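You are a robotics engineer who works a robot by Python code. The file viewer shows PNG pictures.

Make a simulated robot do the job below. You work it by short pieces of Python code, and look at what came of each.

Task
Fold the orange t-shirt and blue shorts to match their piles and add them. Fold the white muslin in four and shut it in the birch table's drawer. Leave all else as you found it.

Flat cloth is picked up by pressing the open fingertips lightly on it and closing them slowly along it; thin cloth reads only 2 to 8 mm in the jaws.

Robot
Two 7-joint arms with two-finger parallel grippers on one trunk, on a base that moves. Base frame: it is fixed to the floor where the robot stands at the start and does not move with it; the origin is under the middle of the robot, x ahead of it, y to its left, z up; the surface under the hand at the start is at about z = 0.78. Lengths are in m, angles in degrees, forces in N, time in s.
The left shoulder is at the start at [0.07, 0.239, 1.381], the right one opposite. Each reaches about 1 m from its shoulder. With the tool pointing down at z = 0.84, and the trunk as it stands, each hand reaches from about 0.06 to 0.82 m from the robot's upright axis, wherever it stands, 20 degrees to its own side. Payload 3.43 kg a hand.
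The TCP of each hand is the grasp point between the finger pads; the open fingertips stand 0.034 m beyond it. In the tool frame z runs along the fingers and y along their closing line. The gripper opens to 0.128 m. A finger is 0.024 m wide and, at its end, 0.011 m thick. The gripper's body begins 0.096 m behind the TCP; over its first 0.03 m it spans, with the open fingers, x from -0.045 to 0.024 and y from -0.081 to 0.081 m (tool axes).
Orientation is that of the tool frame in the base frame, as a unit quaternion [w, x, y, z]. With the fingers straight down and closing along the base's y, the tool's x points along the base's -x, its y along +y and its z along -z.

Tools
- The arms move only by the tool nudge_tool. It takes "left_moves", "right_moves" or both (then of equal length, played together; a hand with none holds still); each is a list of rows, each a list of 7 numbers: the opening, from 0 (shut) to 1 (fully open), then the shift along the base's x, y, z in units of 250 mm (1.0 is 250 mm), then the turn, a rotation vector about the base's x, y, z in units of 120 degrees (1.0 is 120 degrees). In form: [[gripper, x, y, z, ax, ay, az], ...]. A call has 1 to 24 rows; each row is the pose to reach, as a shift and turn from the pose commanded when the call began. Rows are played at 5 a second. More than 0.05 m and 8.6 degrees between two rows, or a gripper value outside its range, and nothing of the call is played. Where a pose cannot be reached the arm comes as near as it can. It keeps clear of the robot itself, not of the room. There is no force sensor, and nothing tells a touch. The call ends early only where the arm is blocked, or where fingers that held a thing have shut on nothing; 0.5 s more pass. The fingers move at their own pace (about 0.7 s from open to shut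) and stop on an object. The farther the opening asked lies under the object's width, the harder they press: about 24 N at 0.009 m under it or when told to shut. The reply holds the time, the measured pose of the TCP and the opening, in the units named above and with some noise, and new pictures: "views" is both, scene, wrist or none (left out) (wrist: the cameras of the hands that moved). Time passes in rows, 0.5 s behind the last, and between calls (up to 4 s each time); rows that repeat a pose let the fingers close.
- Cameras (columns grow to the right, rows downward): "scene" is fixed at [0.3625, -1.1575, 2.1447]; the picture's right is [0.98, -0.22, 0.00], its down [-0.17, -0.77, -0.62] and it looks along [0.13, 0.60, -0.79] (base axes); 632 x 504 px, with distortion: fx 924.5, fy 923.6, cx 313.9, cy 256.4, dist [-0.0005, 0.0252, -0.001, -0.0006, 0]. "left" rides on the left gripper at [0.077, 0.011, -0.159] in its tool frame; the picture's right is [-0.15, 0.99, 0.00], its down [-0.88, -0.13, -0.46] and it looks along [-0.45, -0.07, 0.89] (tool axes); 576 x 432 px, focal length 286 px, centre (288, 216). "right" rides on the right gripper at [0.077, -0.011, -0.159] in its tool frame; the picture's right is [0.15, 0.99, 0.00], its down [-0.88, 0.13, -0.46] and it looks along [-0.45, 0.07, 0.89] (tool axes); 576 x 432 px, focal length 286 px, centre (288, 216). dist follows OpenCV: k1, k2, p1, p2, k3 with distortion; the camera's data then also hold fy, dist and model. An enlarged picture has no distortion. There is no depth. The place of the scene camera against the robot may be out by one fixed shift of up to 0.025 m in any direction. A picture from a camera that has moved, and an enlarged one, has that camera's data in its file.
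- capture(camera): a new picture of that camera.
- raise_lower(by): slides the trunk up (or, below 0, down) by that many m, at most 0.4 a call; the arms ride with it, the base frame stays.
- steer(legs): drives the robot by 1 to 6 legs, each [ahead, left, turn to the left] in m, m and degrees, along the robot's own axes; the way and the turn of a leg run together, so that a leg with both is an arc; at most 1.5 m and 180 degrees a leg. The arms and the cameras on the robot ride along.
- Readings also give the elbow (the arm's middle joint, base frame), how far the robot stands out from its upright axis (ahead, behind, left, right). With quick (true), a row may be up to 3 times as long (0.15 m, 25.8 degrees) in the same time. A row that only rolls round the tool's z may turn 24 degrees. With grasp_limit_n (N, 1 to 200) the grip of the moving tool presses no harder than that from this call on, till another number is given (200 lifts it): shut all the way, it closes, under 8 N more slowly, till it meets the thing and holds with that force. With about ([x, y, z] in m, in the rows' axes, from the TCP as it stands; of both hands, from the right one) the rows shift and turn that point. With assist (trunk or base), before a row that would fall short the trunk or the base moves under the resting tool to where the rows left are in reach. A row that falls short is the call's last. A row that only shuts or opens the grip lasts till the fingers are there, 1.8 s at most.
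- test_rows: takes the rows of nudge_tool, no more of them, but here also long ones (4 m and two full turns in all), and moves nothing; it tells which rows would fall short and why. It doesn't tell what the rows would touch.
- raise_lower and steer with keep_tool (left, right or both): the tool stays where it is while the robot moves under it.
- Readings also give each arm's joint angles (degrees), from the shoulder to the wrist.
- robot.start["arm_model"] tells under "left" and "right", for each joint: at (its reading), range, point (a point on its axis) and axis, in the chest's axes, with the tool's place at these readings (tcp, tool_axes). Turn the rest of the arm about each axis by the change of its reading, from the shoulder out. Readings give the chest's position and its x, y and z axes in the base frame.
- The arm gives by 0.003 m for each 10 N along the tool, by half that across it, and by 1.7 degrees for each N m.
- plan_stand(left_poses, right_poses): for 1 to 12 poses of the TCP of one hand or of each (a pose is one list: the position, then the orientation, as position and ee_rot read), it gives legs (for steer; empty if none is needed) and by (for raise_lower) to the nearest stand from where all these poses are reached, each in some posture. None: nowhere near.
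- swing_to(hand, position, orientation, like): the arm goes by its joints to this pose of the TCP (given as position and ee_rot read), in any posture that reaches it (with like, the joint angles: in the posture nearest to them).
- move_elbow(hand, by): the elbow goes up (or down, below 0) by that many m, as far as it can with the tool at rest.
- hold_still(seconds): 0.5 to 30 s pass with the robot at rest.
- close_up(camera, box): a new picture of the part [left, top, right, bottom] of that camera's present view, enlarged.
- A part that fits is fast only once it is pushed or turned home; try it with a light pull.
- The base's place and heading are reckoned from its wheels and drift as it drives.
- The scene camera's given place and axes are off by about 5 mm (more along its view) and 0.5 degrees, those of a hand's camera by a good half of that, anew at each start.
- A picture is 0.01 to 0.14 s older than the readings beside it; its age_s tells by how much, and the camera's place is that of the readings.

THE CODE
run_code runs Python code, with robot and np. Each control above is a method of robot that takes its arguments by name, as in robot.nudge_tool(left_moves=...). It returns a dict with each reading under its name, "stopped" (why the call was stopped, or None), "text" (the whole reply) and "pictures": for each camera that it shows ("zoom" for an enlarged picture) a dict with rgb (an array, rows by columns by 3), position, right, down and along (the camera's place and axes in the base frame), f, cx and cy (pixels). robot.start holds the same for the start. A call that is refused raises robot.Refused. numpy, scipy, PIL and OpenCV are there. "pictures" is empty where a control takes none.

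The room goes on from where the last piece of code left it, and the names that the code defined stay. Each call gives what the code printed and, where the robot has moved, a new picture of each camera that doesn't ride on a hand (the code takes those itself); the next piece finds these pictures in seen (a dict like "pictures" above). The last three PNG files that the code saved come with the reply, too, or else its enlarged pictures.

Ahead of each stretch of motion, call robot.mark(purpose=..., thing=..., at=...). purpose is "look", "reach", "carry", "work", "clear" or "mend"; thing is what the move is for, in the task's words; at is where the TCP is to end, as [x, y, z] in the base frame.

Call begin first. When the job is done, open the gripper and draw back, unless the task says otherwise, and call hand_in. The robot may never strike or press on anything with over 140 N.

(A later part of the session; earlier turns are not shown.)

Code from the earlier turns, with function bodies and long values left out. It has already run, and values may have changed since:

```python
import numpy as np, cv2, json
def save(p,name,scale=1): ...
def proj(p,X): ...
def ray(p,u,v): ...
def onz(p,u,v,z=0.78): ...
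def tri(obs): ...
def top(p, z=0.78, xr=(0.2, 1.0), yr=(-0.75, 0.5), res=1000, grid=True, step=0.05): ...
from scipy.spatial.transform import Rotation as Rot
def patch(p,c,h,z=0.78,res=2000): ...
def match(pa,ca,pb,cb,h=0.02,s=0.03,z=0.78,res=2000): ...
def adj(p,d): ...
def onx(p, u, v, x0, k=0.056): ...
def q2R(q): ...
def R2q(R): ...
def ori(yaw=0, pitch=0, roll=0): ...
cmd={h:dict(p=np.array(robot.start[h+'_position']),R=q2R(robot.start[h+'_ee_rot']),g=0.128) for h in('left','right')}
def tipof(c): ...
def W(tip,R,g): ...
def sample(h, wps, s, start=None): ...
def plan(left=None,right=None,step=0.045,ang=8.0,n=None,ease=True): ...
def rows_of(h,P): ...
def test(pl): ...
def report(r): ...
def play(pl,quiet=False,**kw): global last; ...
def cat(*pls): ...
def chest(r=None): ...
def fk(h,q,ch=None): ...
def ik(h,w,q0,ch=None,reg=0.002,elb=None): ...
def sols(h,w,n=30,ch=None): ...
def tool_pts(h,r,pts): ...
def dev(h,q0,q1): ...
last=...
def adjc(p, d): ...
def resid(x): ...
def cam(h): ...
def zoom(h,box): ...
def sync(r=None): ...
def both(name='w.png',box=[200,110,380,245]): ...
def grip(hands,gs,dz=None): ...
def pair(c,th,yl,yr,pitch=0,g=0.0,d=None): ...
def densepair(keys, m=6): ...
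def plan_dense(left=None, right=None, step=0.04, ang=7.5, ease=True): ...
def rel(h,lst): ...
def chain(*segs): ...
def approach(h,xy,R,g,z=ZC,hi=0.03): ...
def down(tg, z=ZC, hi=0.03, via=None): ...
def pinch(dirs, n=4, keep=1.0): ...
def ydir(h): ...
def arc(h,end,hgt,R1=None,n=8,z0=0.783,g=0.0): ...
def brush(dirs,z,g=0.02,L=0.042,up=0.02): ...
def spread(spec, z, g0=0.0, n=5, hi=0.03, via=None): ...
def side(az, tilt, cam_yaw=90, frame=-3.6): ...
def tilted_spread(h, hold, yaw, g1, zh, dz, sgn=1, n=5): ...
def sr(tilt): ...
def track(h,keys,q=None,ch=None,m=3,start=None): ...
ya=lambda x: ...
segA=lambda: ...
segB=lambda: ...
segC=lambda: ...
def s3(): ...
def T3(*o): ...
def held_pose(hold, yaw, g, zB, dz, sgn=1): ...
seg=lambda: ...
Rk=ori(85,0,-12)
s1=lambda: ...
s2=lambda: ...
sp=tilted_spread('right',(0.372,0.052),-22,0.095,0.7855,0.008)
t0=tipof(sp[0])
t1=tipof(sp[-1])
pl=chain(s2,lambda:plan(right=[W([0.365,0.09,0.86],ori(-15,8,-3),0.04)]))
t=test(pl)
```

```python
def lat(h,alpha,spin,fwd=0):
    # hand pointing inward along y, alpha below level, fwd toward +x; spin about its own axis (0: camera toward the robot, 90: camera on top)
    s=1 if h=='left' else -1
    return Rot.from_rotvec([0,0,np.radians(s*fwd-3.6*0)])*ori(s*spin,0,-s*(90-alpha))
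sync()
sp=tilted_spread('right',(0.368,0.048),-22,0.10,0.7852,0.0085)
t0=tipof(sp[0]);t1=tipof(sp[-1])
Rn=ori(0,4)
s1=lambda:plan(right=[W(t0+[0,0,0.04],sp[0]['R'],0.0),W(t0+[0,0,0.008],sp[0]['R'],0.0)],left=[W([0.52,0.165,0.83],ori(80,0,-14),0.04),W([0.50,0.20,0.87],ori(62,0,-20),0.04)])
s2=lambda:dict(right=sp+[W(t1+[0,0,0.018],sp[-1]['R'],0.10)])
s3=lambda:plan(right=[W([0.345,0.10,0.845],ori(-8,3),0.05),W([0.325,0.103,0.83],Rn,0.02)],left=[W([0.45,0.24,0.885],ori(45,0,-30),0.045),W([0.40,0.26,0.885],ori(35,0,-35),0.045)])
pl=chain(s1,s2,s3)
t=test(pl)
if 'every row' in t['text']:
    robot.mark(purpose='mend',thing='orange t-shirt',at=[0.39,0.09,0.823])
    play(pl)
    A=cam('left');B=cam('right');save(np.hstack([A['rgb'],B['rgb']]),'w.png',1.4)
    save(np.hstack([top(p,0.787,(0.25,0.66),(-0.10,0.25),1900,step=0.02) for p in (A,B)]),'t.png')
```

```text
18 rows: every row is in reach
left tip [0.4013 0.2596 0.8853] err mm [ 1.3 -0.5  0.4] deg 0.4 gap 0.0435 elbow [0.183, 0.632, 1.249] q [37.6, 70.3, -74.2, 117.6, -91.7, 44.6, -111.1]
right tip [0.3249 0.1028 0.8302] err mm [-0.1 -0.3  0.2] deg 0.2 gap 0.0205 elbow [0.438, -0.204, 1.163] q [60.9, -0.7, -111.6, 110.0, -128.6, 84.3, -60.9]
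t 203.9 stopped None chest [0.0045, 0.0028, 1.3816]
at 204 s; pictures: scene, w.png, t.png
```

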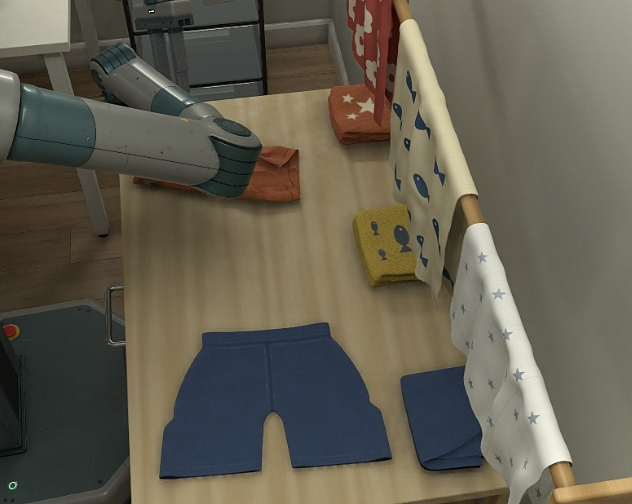

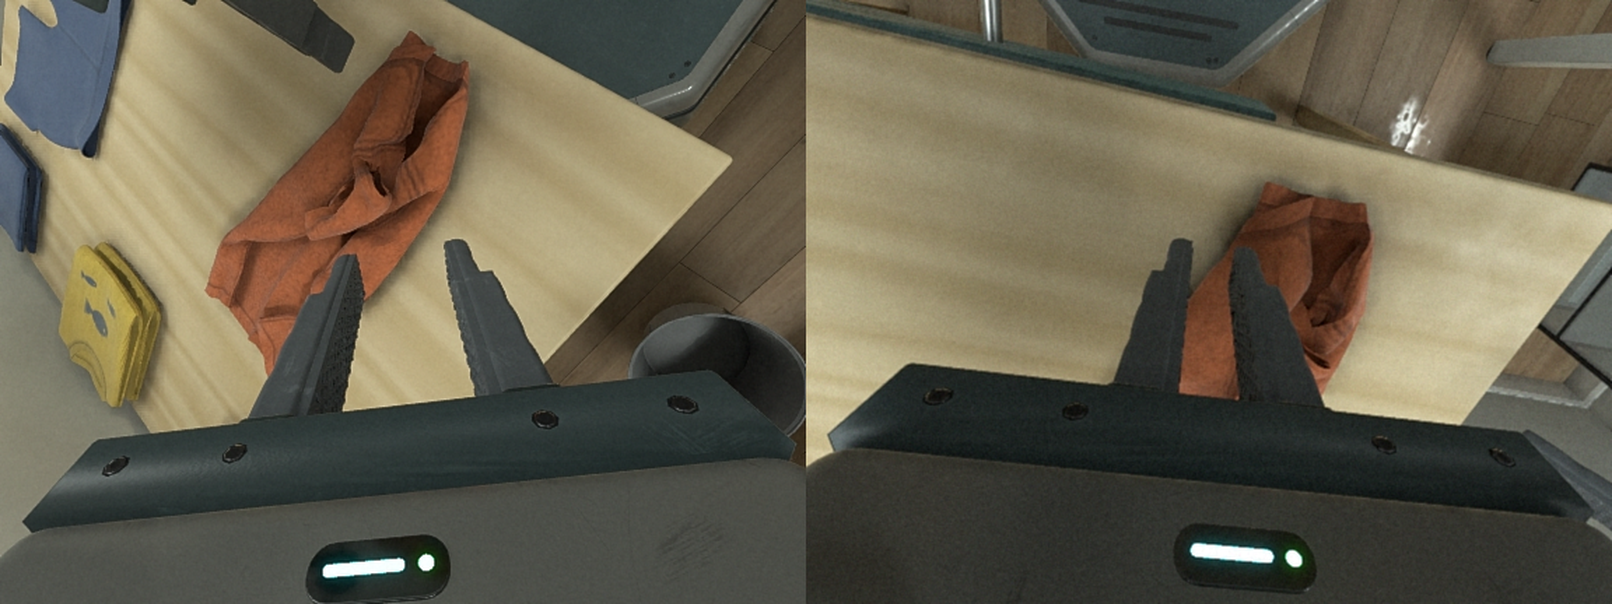

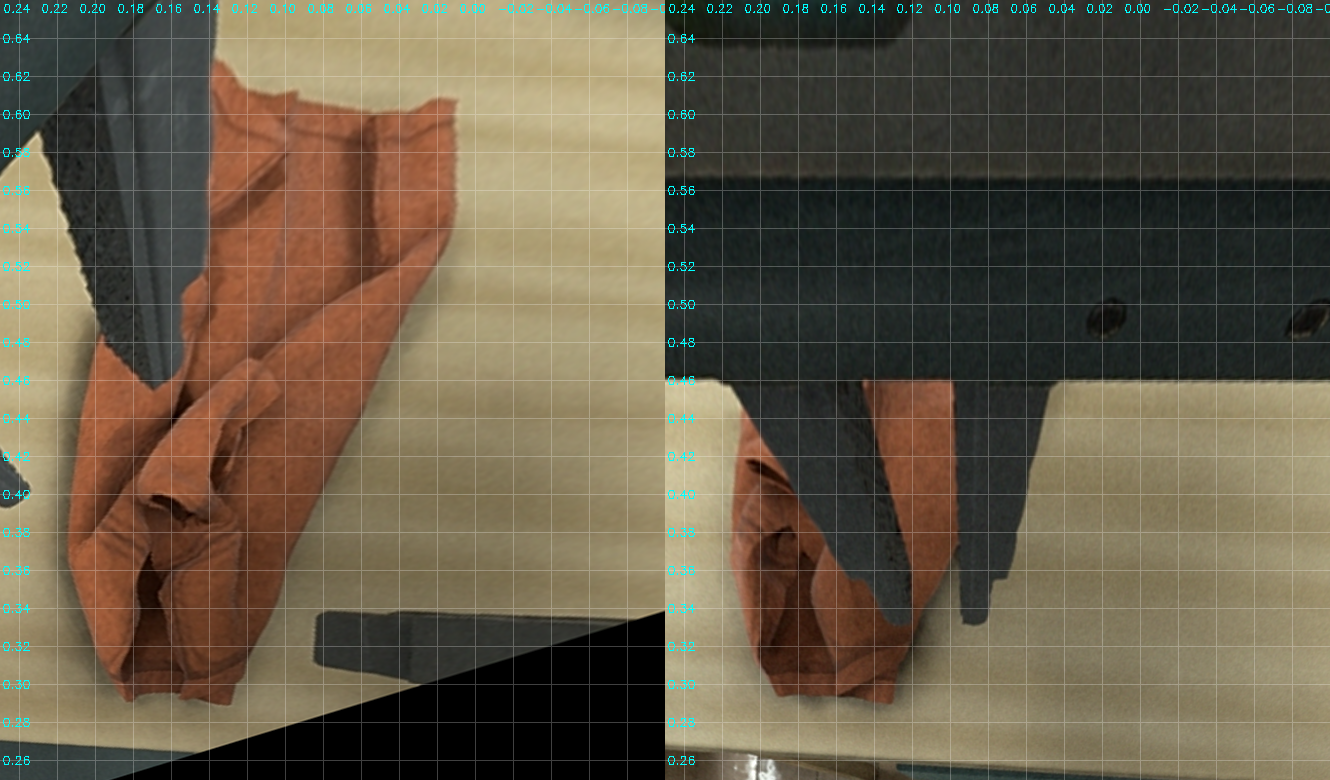

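```python
za=zoom('left',[190,10,370,190]);zb=zoom('right',[260,115,440,290])
save(za,'z1.png',2);save(zb,'z2.png',2)
```

```text
at 204 s; pictures: z1.png, z2.png
```

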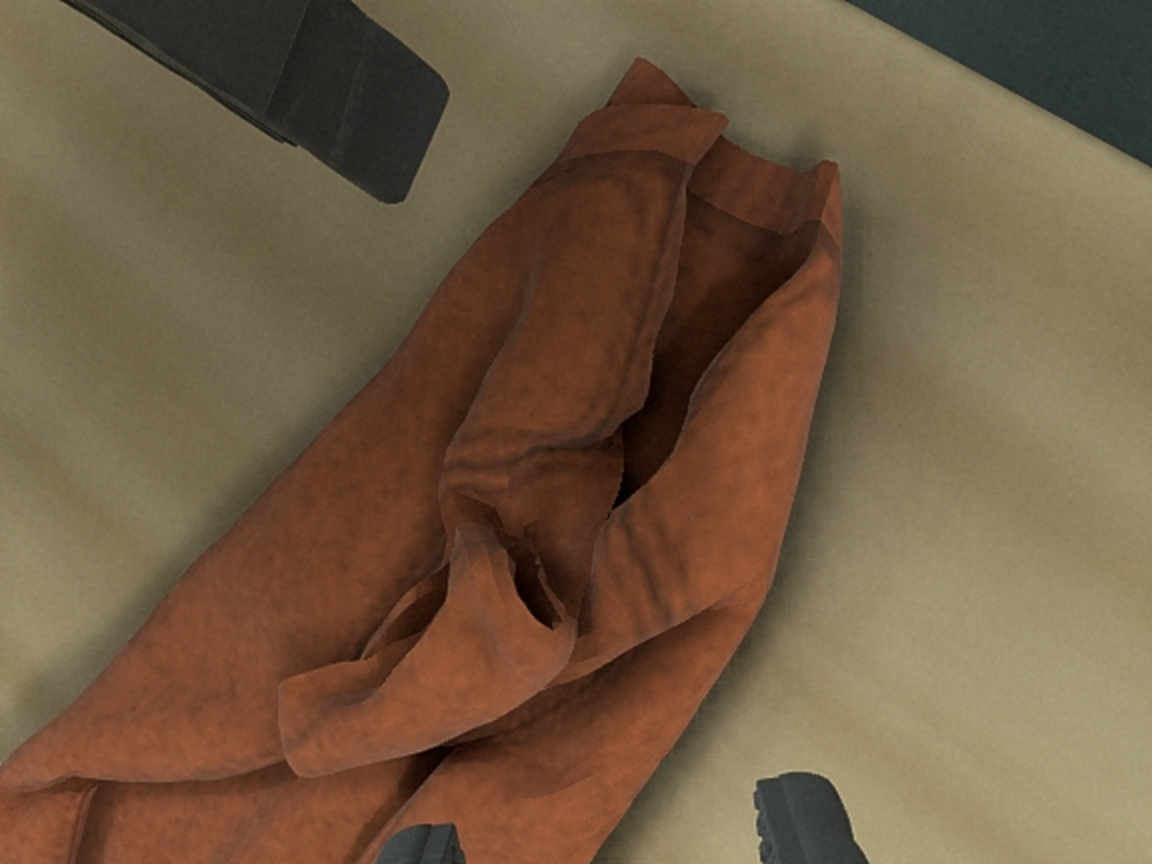

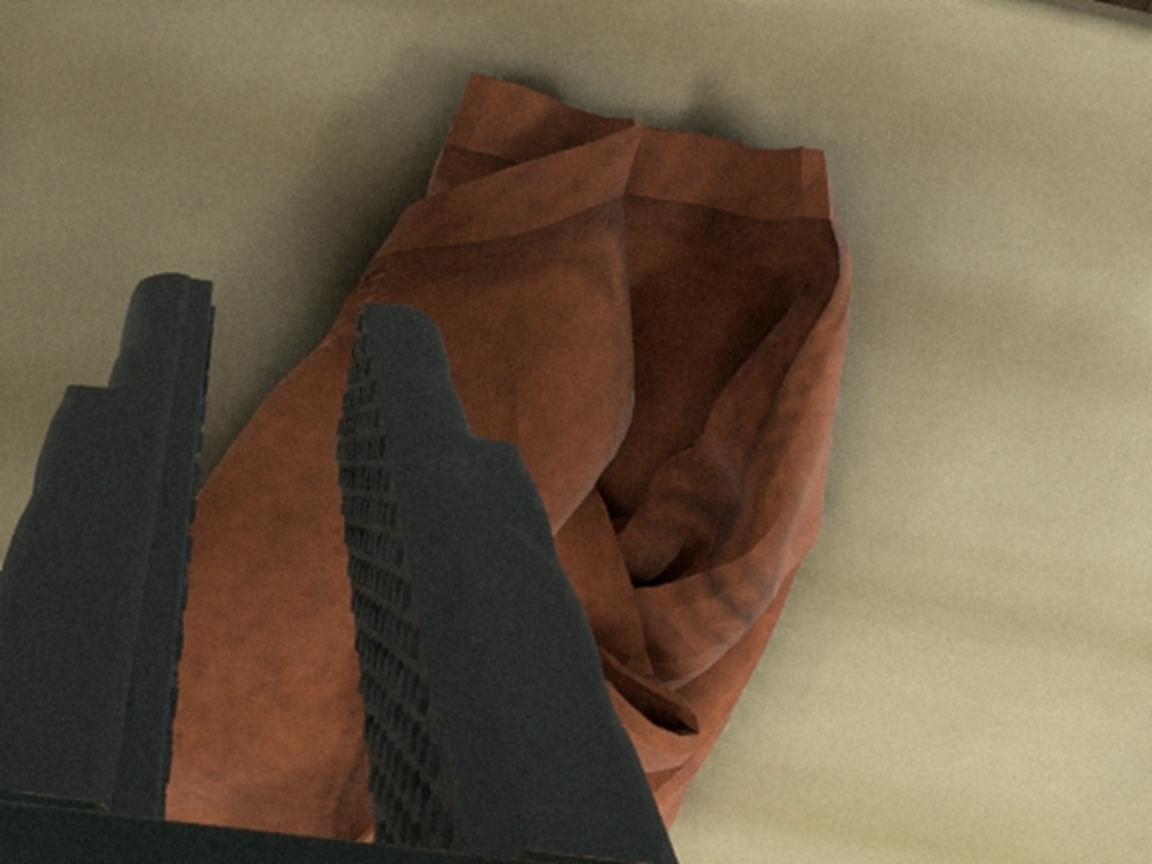

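```python
T3((za,562,626,2),(zb,696,732,2))
T3((za,728,117,2),(zb,638,123,2))
T3((za,836,163,2),(zb,822,150,2))
T3((za,622,428,2),(zb,598,490,2))
T3((za,610,515,2),(zb,635,587,2))
for z in(0.805,0.815,0.825):print(z,[onz(za,u/2,v/2,z).round(3)[:2] for u,v in[(470,535),(480,640),(400,715),(290,730)]])
```

```text
[0.3913 0.192  0.8195] [0.001 0.001]
[0.2927 0.1588 0.791 ] [0.0002 0.0002]
[0.2919 0.1879 0.7948] [0. 0.]
[0.3556 0.1695 0.7963] [0.0024 0.0024]
[0.3714 0.1796 0.8023] [0.0026 0.0026]
0.805 [array([0.389, 0.153]), array([0.407, 0.167]), array([0.433, 0.155]), array([0.454, 0.127])]
0.815 [array([0.387, 0.16 ]), array([0.404, 0.173]), array([0.429, 0.162]), array([0.449, 0.135])]
0.825 [array([0.384, 0.167]), array([0.401, 0.18 ]), array([0.425, 0.169]), array([0.445, 0.143])]
at 204 s; pictures: none, as the robot has not moved
```

```python
sync()
Rg=ori(-33,0,8)
s1=lambda:chain(lambda:plan(right=[W([0.385,0.155,0.855],ori(-25,0,6),0.048),W([0.402,0.169,0.835],Rg,0.048)],left=[W([0.42,0.30,0.885],ori(35,0,-35),0.045),W([0.43,0.315,0.88],ori(35,0,-35),0.045)]),
   lambda:dict(right=[W([0.402,0.170,0.82],Rg,0.048),W([0.402,0.170,0.8105],Rg,0.048)]))
s2=lambda:dict(right=[W([0.402,0.170,0.8105],Rg,g) for g in(0.032,0.016,0.0)])
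s3=lambda:plan(right=[W([0.395,0.13,0.86],ori(-15,0,12),0),W([0.39,0.05,0.87],ori(5,0,20),0)],step=0.025)
t=test(chain(s1,s2,s3))
if 'every row' in t['text']:
    robot.mark(purpose='mend',thing='orange t-shirt',at=[0.402,0.165,0.844])
    play(s1()); a=zoom('right',[180,90,400,255]); b=zoom('left',[150,20,350,170])
    save(np.hstack([a['rgb'],b['rgb']]),'w.png',1.3)
```

```text
19 rows: every row is in reach
left tip [0.4293 0.315  0.8794] err mm [-0.4 -0.2 -0.5] deg 0.6 gap 0.0435 elbow [0.179, 0.636, 1.258] q [37.7, 71.5, -71.7, 108.3, -80.0, 47.9, -125.9]
right tip [0.4021 0.1697 0.8098] err mm [ 0.1 -0.2 -0.7] deg 0.2 gap 0.0462 elbow [0.42, -0.202, 1.135] q [55.6, -0.7, -99.9, 92.4, -126.4, 75.8, -48.5]
t 206.3 stopped None chest [0.0044, 0.0031, 1.3816]
at 206 s; pictures: scene, w.png
```

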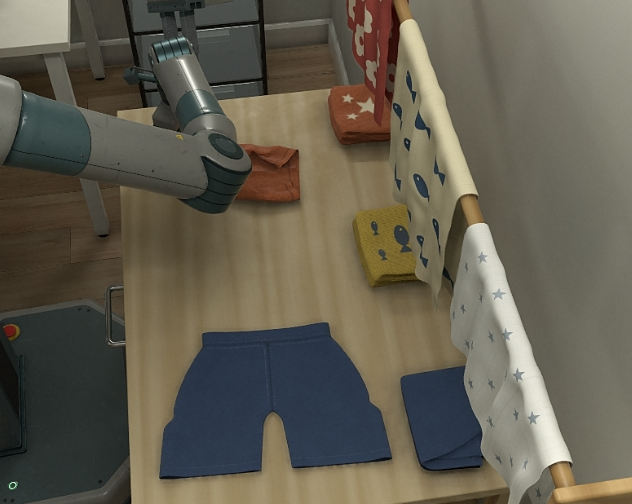

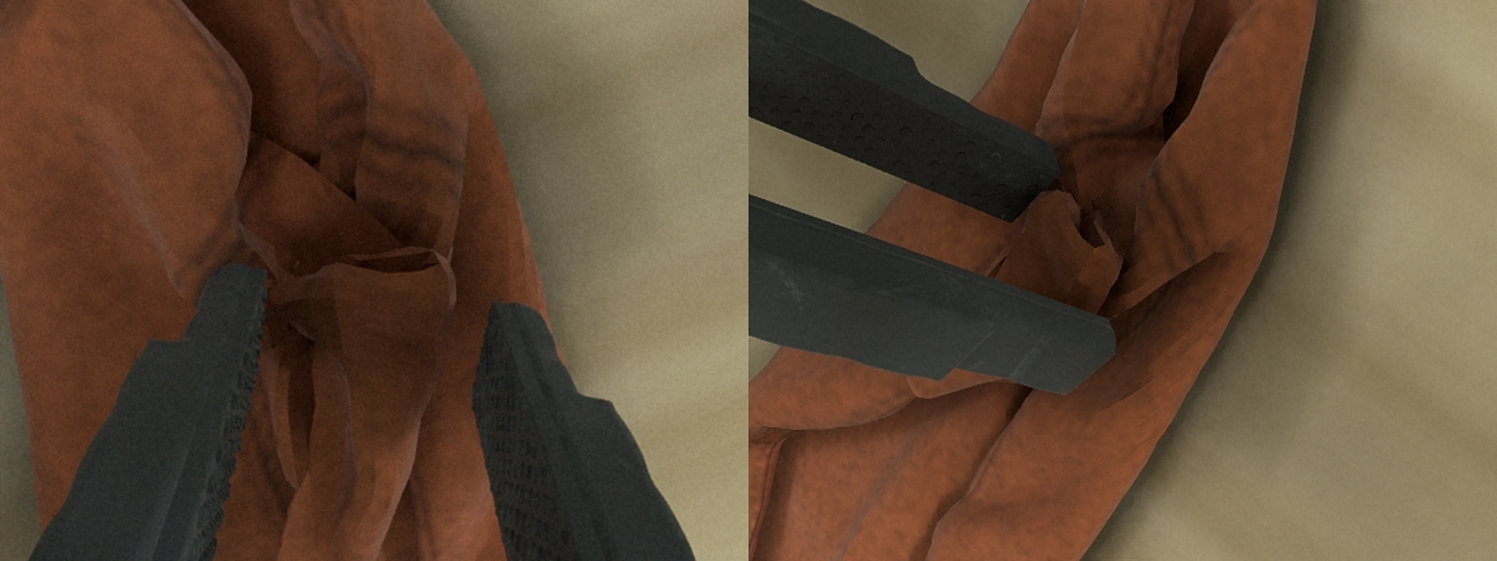

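```python
robot.mark(purpose='mend',thing='orange t-shirt',at=[0.39,0.04,0.90])
r=play(dict(right=[W([0.402,0.170,0.808],Rg,g) for g in(0.032,0.016,0.0)]))
if r['right_finger_gap']>0.002:
    play(plan(right=[W([0.398,0.145,0.845],ori(-20,0,12),0),W([0.39,0.075,0.862],ori(0,0,22),0)],left=[W([0.425,0.30,0.878],ori(35,0,-33),0.045),W([0.41,0.25,0.87],ori(30,0,-25),0.045)],step=0.025))
A=cam('left');B=cam('right');za=zoom('left',[120,0,400,230]);zb=zoom('right',[220,60,480,280]);zs=zoom('scene',[120,120,320,240])
save(np.hstack([za['rgb'],zb['rgb']]),'w.png',1.4);save(zs,'z1.png',1.6)
```

```text
left tip [0.4291 0.3154 0.8795] err mm [-0.6  0.2 -0.4] deg 0.6 gap 0.0435 elbow [0.179, 0.636, 1.258] q [37.6, 71.6, -71.7, 108.3, -80.0, 47.9, -125.9]
right tip [0.4022 0.1698 0.808 ] err mm [ 0.2 -0.1  0. ] deg 0.2 gap 0.0043 elbow [0.419, -0.202, 1.135] q [55.5, -0.7, -100.0, 92.1, -126.3, 75.6, -48.7]
t 212.4 stopped None chest [0.0044, 0.0031, 1.3816]
left tip [0.4083 0.2497 0.8696] err mm [-1.5 -0.4 -0.4] deg 0.3 gap 0.0435 elbow [0.214, 0.615, 1.231] q [41.8, 65.3, -77.3, 120.2, -107.0, 53.1, -100.1]
right tip [0.3904 0.0743 0.8628] err mm [ 0.5 -0.7  0.8] deg 0.4 gap 0.0043 elbow [0.431, -0.357, 1.18] q [62.0, 20.1, -104.4, 116.4, -129.8, 60.6, -75.8]
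t 215.1 stopped None chest [0.0045, 0.0019, 1.3809]
at 215 s; pictures: scene, w.png, z1.png
```

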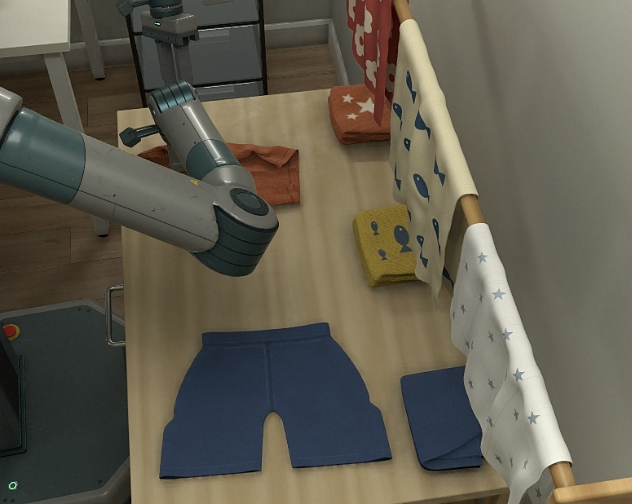

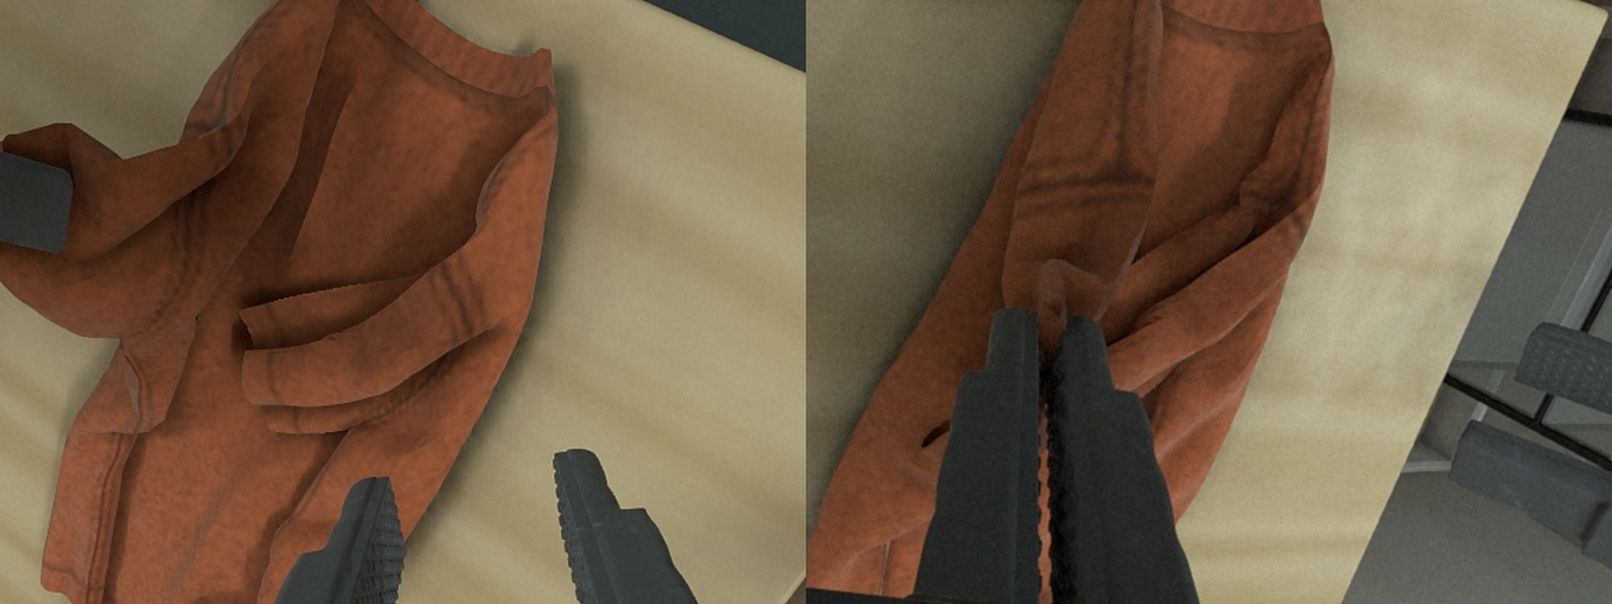

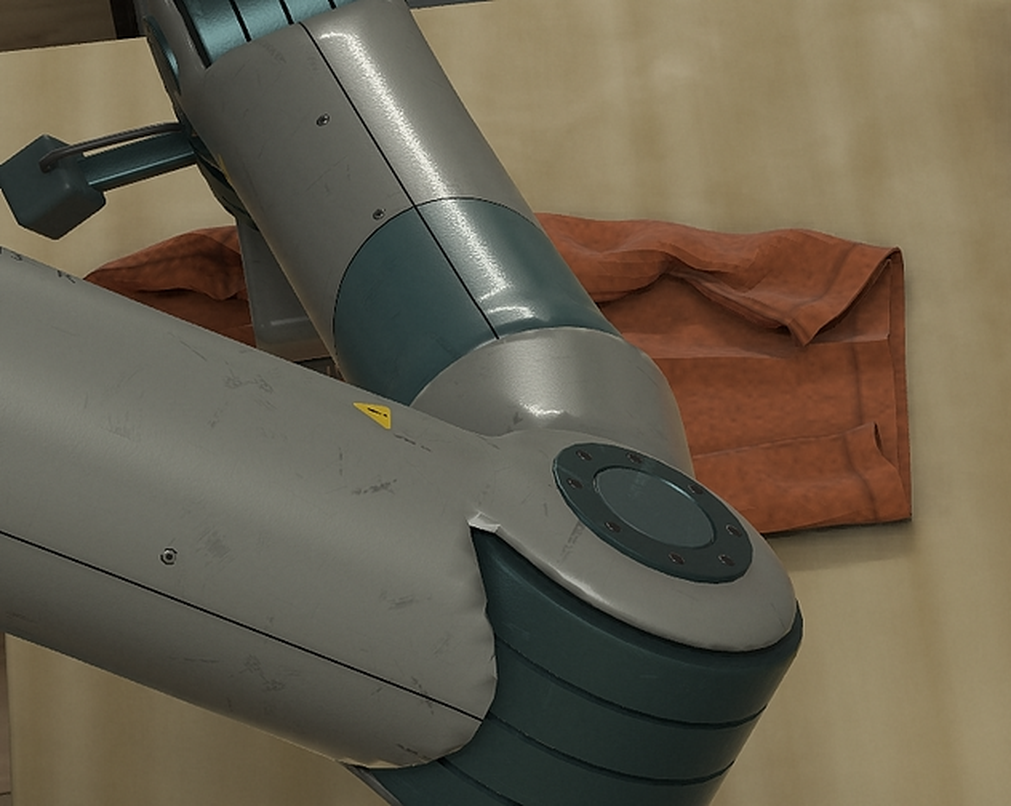

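```python
import inspect
print(cmd)
S=cam('scene'); L=cam('left'); Rr=cam('right')
save(L['rgb'],'l.png',2); save(Rr['rgb'],'r.png',2)
```

```text
{'left': {'p': array([0.41      , 0.26436902, 0.90081446]), 'R': Rotation.from_matrix(array([[-8.66025404e-01, -5.00000000e-01, -1.38777878e-17],
                            [-4.53153894e-01,  7.84885567e-01, -4.22618262e-01],
                            [ 2.11309131e-01, -3.65998151e-01, -9.06307787e-01]])), 'g': np.float64(0.045)}, 'right': {'p': array([0.39      , 0.06226338, 0.89352425]), 'R': Rotation.from_matrix(array([[-1.00000000e+00,  1.32400337e-18, -6.81140688e-18],
                            [-1.32400337e-18,  9.27183855e-01,  3.74606593e-01],
                            [ 6.81140688e-18,  3.74606593e-01, -9.27183855e-01]])), 'g': np.float64(0.0)}}
at 215 s; pictures: l.png, r.png
```

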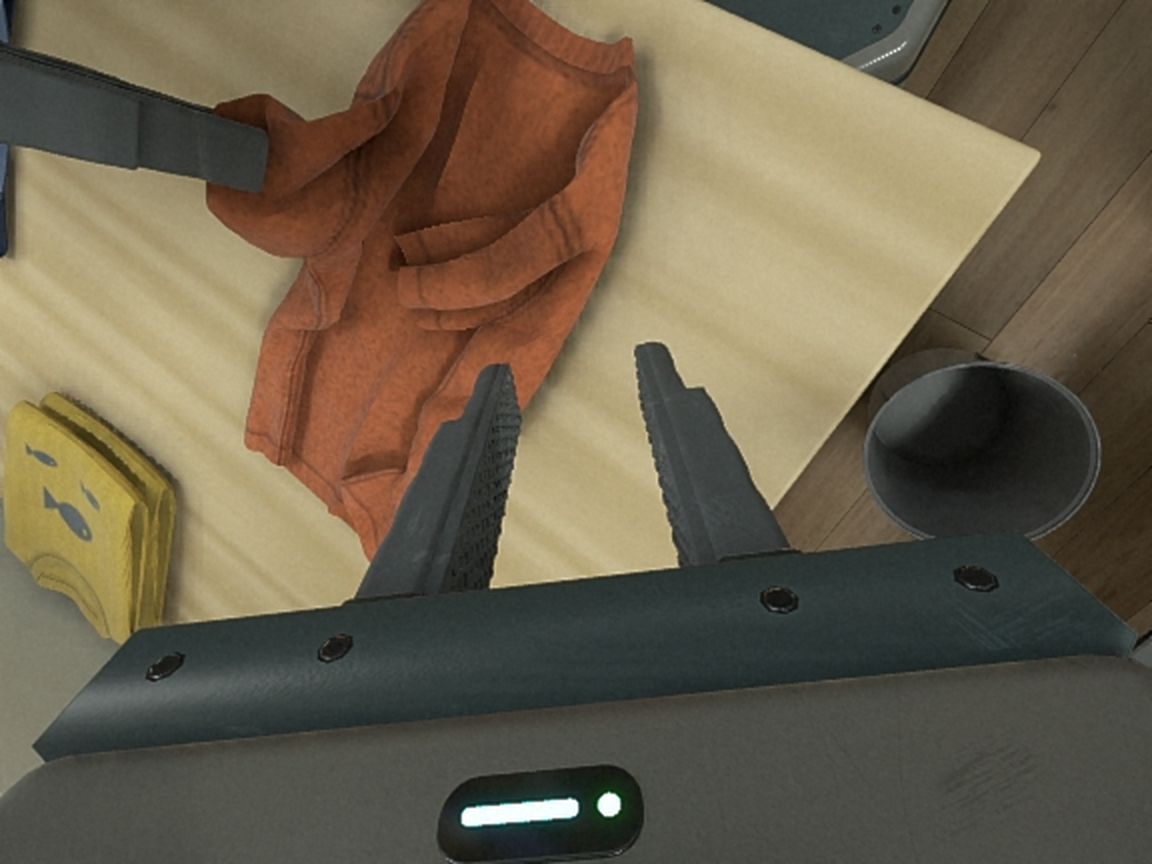

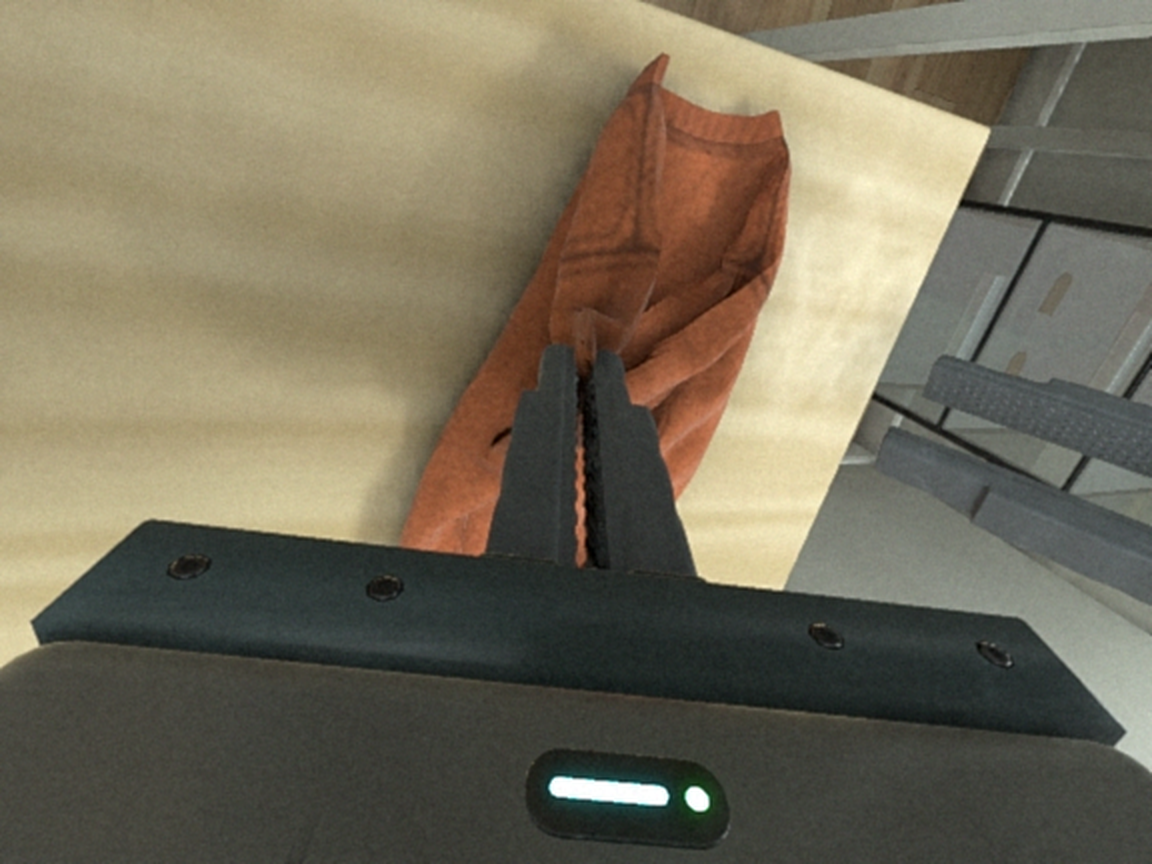

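```python
za=zoom('left',[150,60,330,195]); zb=zoom('right',[260,90,420,210]); 
save(za,'a.png',1.5); save(zb,'b.png',1.5)
print(za['rgb'].shape)
zs=zoom('scene',[150,60,400,260]); save(zs,'s.png',1.5)
```

```text
(432, 576, 3)
at 215 s; pictures: a.png, b.png, s.png
```

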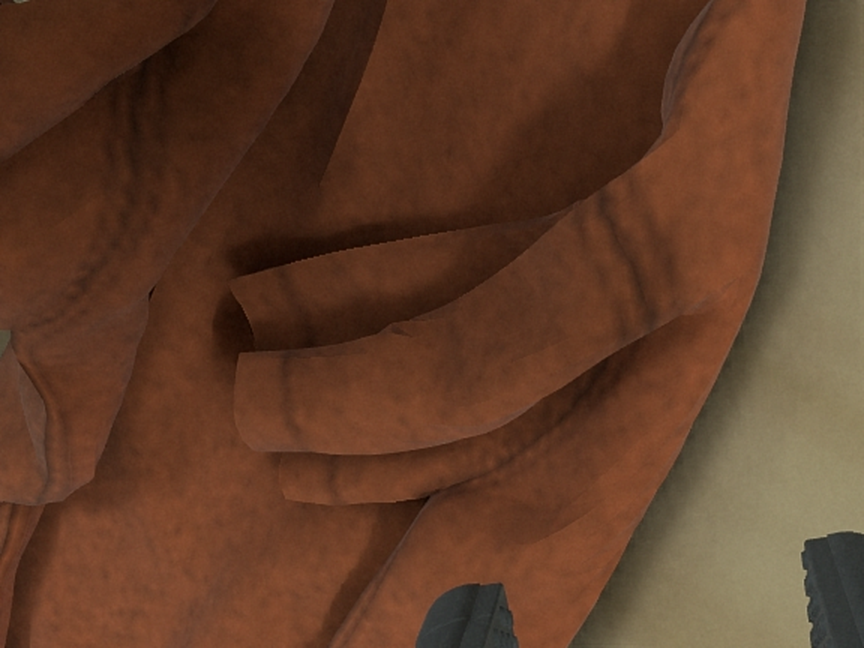

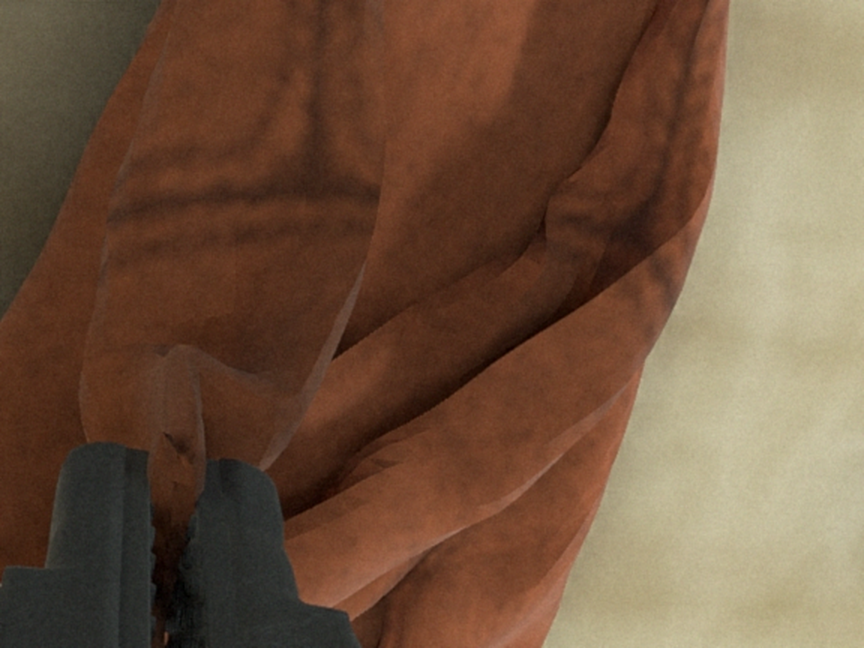

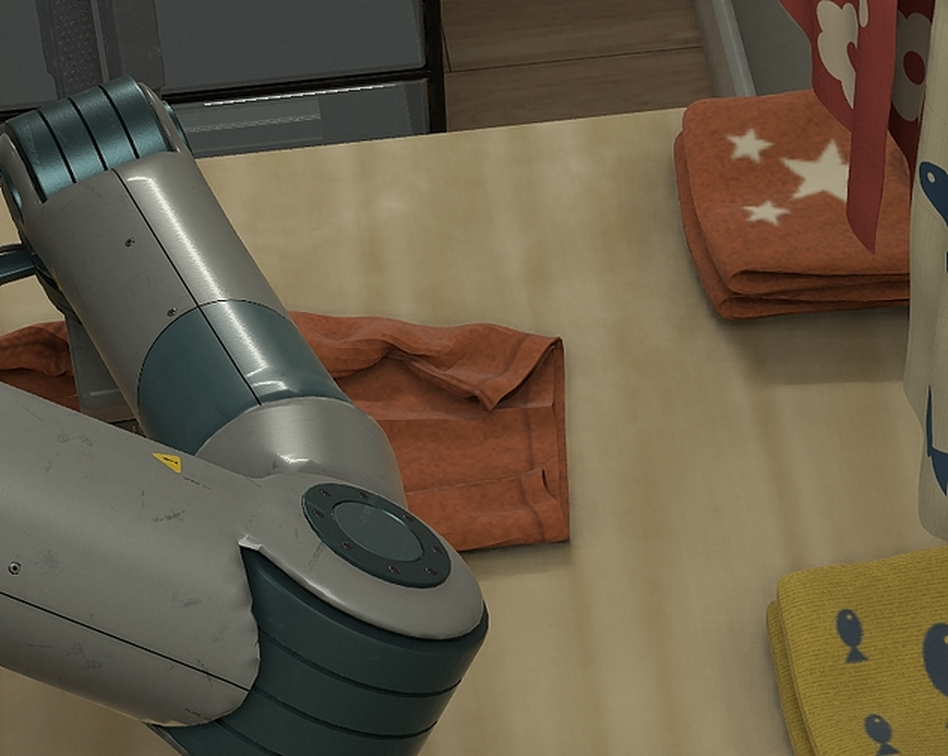

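```python
T3((za,393,330,1.5),(zb,380,440,1.5))
T3((za,412,322,1.5),(zb,410,415,1.5))
T3((za,650,332,1.5),(zb,672,300,1.5))
T3((za,660,145,1.5),(zb,548,200,1.5))
T3((za,585,200,1.5),(zb,590,300,1.5))
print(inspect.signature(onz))
for nm,(u,v) in dict(c0=(230,282),c1=(238,353),c2=(235,430),c3=(252,450),c4=(285,497)).items():
    print(nm,[onz(za,u/1.5,v/1.5,z).round(3) for z in (0.785,0.795,0.805,0.815)])
save(top(L,0.79,xr=(0.25,0.68),yr=(-0.05,0.3),res=2000,step=0.025),'t.png')
```

```text
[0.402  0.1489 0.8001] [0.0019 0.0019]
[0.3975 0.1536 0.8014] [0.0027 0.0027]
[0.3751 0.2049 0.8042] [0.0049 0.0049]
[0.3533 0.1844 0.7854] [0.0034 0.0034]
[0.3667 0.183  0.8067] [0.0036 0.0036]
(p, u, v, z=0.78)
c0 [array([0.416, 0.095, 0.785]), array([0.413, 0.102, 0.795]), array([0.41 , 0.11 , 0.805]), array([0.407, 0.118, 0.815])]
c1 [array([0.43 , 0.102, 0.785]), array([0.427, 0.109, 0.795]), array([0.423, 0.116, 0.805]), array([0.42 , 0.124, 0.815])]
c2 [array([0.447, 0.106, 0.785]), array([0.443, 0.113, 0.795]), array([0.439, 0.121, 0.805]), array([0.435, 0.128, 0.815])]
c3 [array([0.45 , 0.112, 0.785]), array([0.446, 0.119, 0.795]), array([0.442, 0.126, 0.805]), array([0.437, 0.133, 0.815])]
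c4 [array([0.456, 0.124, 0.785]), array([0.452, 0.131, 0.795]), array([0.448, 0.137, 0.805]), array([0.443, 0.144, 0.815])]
at 215 s; pictures: t.png
```

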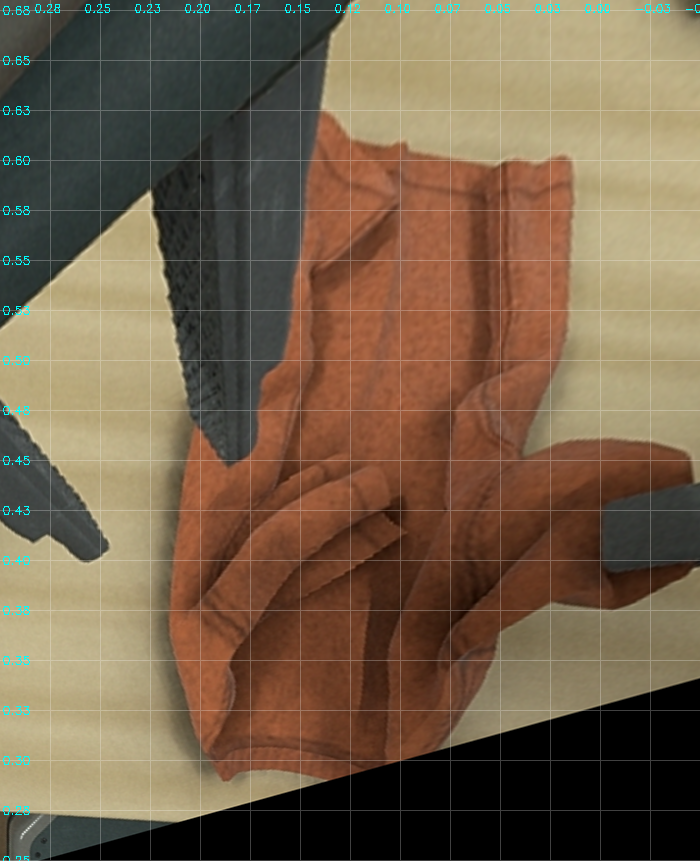

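```python
print(robot.start['arm_model']['left'])
report(last)
```

```text
{'at': [113.9, 10.15, -84.72, 92.75, -66.04, 97.69, -94.54], 'range': [[-66.0, 170.0], [-23.0, 147.0], [-147.0, 147.0], [2.0, 144.0], [-164.0, 164.0], [-115.0, 115.0], [-172.0, 172.0]], 'point': [[0.0656, 0.1655, 0.0003], [0.0656, 0.2416, 0.0002], [0.1811, 0.2643, 0.0518], [0.4546, 0.2854, 0.1773], [0.4926, 0.1833, 0.2054], [0.5108, -0.0427, 0.2369], [0.5112, -0.0429, 0.1819]], 'axis': [[0.0, -1.0, 0.0016], [-0.408, 0.0014, 0.913], [-0.8987, -0.1769, -0.4014], [0.4211, -0.0919, -0.9023], [-0.0794, 0.9873, -0.1377], [0.9967, 0.0811, 0.0067], [-0.007, 0.0033, 1.0]], 'slides': [False, False, False, False, False, False, False], 'tcp': [0.5125, -0.0435, 0.0009], 'tool_axes': [[-1.0, -0.002, -0.007], [-0.0019, 1.0, -0.0034], [0.007, -0.0033, -1.0]]}
left tip [0.4083 0.2497 0.8696] err mm [-1.5 -0.4 -0.4] deg 0.3 gap 0.0435 elbow [0.214, 0.615, 1.231] q [41.8, 65.3, -77.3, 120.2, -107.0, 53.1, -100.1]
right tip [0.3904 0.0743 0.8628] err mm [ 0.5 -0.7  0.8] deg 0.4 gap 0.0043 elbow [0.431, -0.357, 1.18] q [62.0, 20.1, -104.4, 116.4, -129.8, 60.6, -75.8]
t 215.1 stopped None chest [0.0045, 0.0019, 1.3809]
at 215 s; pictures: none, as the robot has not moved
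```

```python
for yaw in (-45,130):
    print(yaw)
    track('left',[W([0.415,0.18,0.85],ori((yaw+30)/2,0,-10),0.05),W([0.425,0.135,0.787],ori(yaw,0,0),0.05),W([0.42,0.22,0.87],ori(yaw,0,-15),0),W([0.41,0.29,0.80],ori(yaw,0,-35),0)])
```

```text
-45
l [0.42 0.18 0.85] [  50.   48.  -86.  122. -124.   72. -112.] 0.0 elb [0.31 0.54 1.18] wr [0.41 0.23 1.12] d 0.43
l [0.42 0.14 0.79] [  54.   34.  -99.  111. -129.   76. -140.] 0.0 elb [0.37 0.45 1.16] wr [0.42 0.14 1.06] d 0.49
l [0.42 0.22 0.87] [  57.   57.  -94.  123. -117.   61. -156.] 0.0 elb [0.29 0.58 1.24] wr [0.42 0.29 1.13] d 0.43
l [0.41 0.29 0.8 ] [  81.   56. -146.  109. -104.    5. -171.] 3.5 elb [0.32 0.59 1.31] wr [0.38 0.42 1.03] d 0.50
130
l [0.42 0.18 0.85] [  39.   47.  -73.  122. -126.   80.  -30.] 0.0 elb [0.28 0.53 1.14] wr [0.41 0.23 1.12] d 0.43
l [0.42 0.14 0.79] [  31.   31.  -68.  111. -140.   94.   18.] 0.0 elb [0.28 0.44 1.06] wr [0.43 0.13 1.06] d 0.49
l [0.42 0.22 0.87] [  28.   52.  -56.  123. -120.   79.    8.] 0.0 elb [0.22 0.56 1.14] wr [0.42 0.29 1.13] d 0.43
l [0.41 0.29 0.8 ] [ 13.  61. -48. 103. -92.  53. -32.] 0.0 elb [0.15 0.6  1.16] wr [0.41 0.44 1.02] d 0.53
at 215 s; pictures: none, as the robot has not moved
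```

```python
robot.mark(purpose='mend',thing='orange t-shirt, left sleeve',at=[0.425,0.137,0.86])
pl=plan(left=[W([0.415,0.19,0.858],ori(-10,0,-12),0.05),W([0.425,0.139,0.828],ori(-48,0,0),0.05)],
        right=[W([0.39,0.035,0.853],ori(0,0,29),0),W([0.39,0.005,0.828],ori(0,0,35),0)])
r=test(pl)
if 'every row' in r['text']:
    play(pl); A=cam('left'); B=cam('right'); save(A,'l.png',2); za=zoom('left',[200,110,380,245]); save(za,'a.png',1.5)
```

```text
12 rows: every row is in reach
left tip [0.424  0.1388 0.8281] err mm [-1.2 -0.3  0.1] deg 0.4 gap 0.0497 elbow [0.372, 0.464, 1.175] q [56.2, 35.9, -96.7, 117.5, -127.6, 80.7, -141.4]
right tip [0.3906 0.0039 0.8284] err mm [ 0.5 -1.2  0.3] deg 0.2 gap 0.0043 elbow [0.366, -0.468, 1.169] q [55.7, 36.3, -105.8, 116.3, -133.8, 38.2, -88.6]
t 218.7 stopped None chest [0.0048, 0.0001, 1.381]
at 219 s; pictures: scene, l.png, a.png
```

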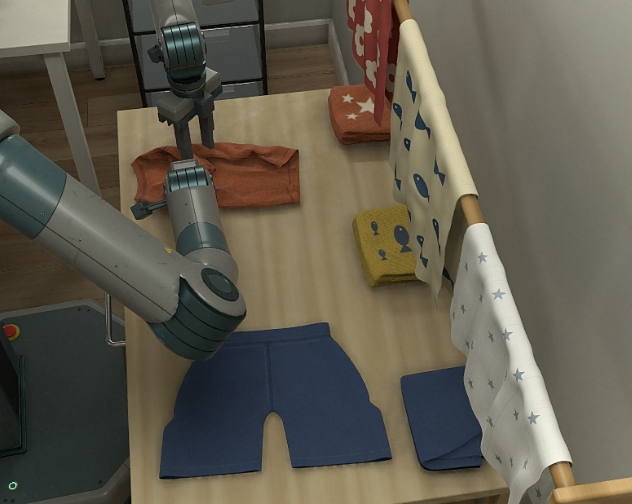

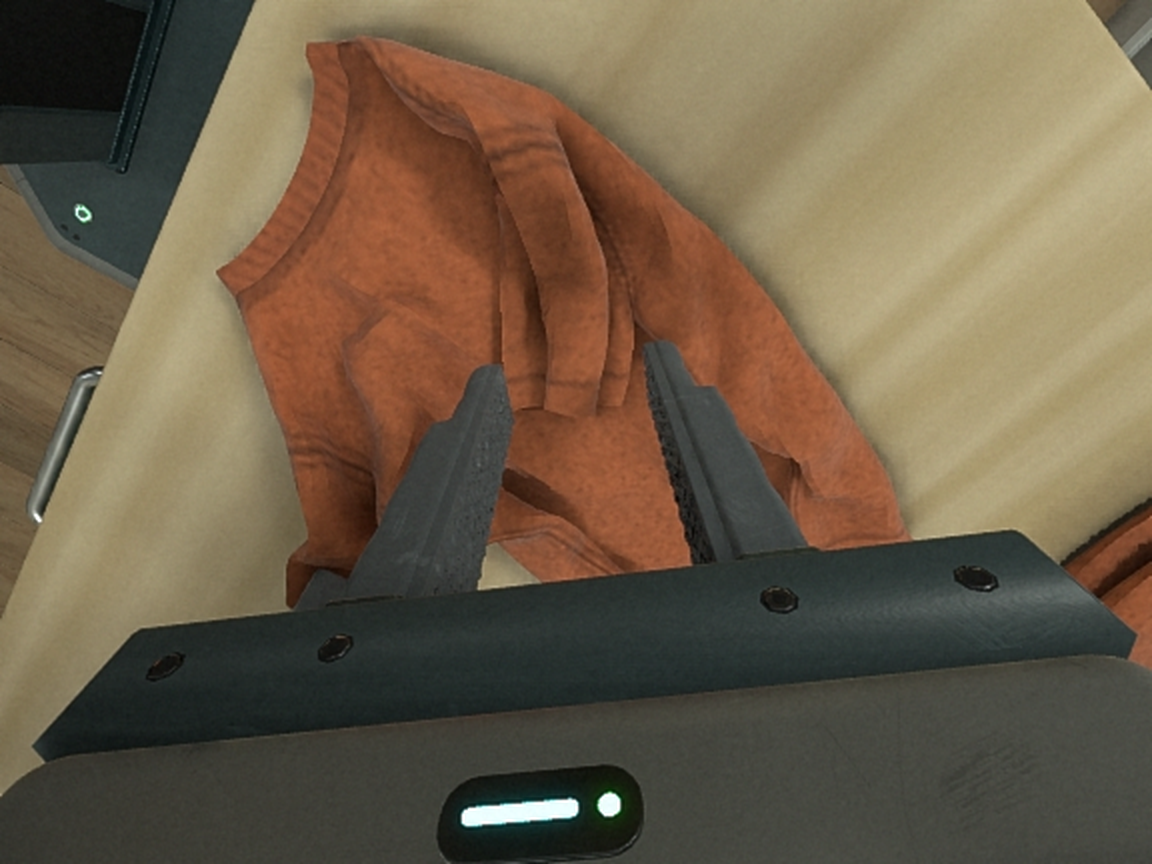

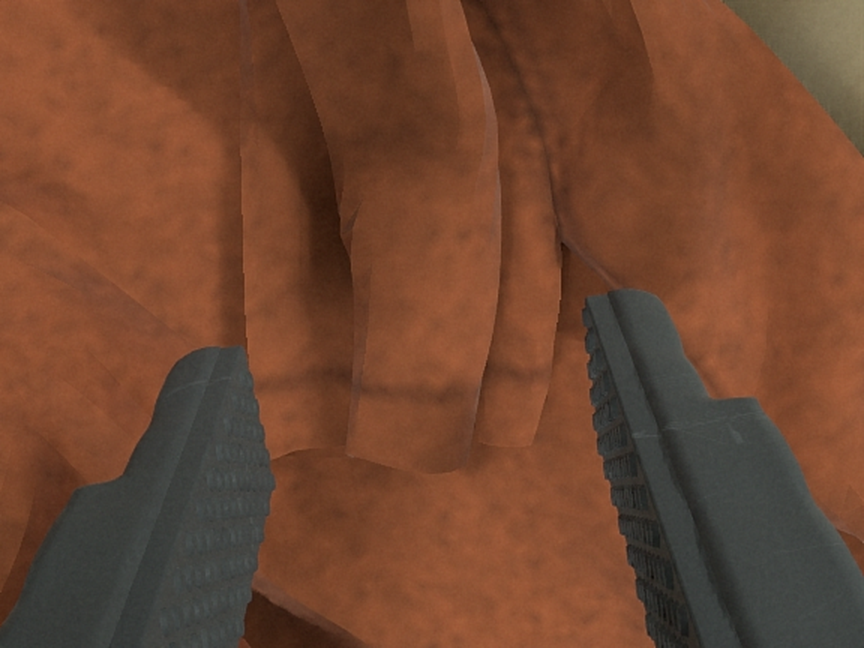

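```python
c1=T3((L,400,267,2),(A,547,411,2))
c2=T3((L,404,305,2),(A,595,415,2))
c4=T3((L,420,327,2),(A,622,405,2))
c0=T3((L,395,236,2),(A,508,413,2))
for z in (0.787,):
  for u,v in((243,200),(246,340),(560,240),(535,440)): print(onz(za,u/1.5,v/1.5,z).round(4))
```

```text
[0.4274 0.1107 0.7959] [0.0015 0.0015]
[0.4442 0.1223 0.8005] [0.0017 0.0017]
[0.4543 0.1298 0.7919] [0.0013 0.0013]
[0.4153 0.0971 0.7884] [0.0012 0.0012]
[0.389  0.1384 0.787 ]
[0.4022 0.1167 0.787 ]
[0.4384 0.1627 0.787 ]
[0.4571 0.1294 0.787 ]
at 219 s; pictures: none, as the robot has not moved
```

```python
robot.mark(purpose='mend',thing='orange t-shirt, left cuff',at=[0.41,0.19,0.90])
R=ori(-50,0,0)
pl=chain(lambda:plan(left=[W([0.4275,0.130,0.803],R,0.044),W([0.4275,0.130,0.7865],R,0.042)],n=4),
         lambda:pinch({'left':None},n=3))
play(pl)
g=last['left_finger_gap']
if g>0.002:
    pl=plan(left=[W([0.423,0.142,0.82],ori(-48,0,-2),0),W([0.412,0.19,0.86],ori(-40,0,-8),0)],step=0.03)
    play(pl)
A=cam('left'); B=cam('right'); save(A,'l.png',2); save(B,'r.png',2)
```

```text
left tip [0.4264 0.1301 0.7864] err mm [-1.2  0.  -0.1] deg 0.2 gap 0.0054 elbow [0.37, 0.449, 1.156] q [53.8, 33.5, -98.5, 111.4, -129.8, 76.8, -144.7]
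right tip [0.3905 0.0041 0.8284] err mm [ 0.4 -1.   0.3] deg 0.2 gap 0.0043 elbow [0.366, -0.467, 1.169] q [55.7, 36.3, -105.8, 116.3, -133.8, 38.2, -88.6]
t 225.9 stopped None chest [0.0048, -0.0001, 1.3811]
left tip [0.4113 0.1899 0.8596] err mm [-0.8 -0.3 -0.4] deg 0.4 gap 0.0054 elbow [0.32, 0.542, 1.207] q [55.5, 49.2, -93.0, 124.6, -124.5, 72.3, -140.8]
right tip [0.3906 0.0044 0.8284] err mm [ 0.5 -0.7  0.3] deg 0.2 gap 0.0043 elbow [0.366, -0.467, 1.169] q [55.7, 36.3, -105.8, 116.3, -133.8, 38.2, -88.6]
t 227.4 stopped None chest [0.0045, 0.0006, 1.381]
at 228 s; pictures: scene, l.png, r.png
```

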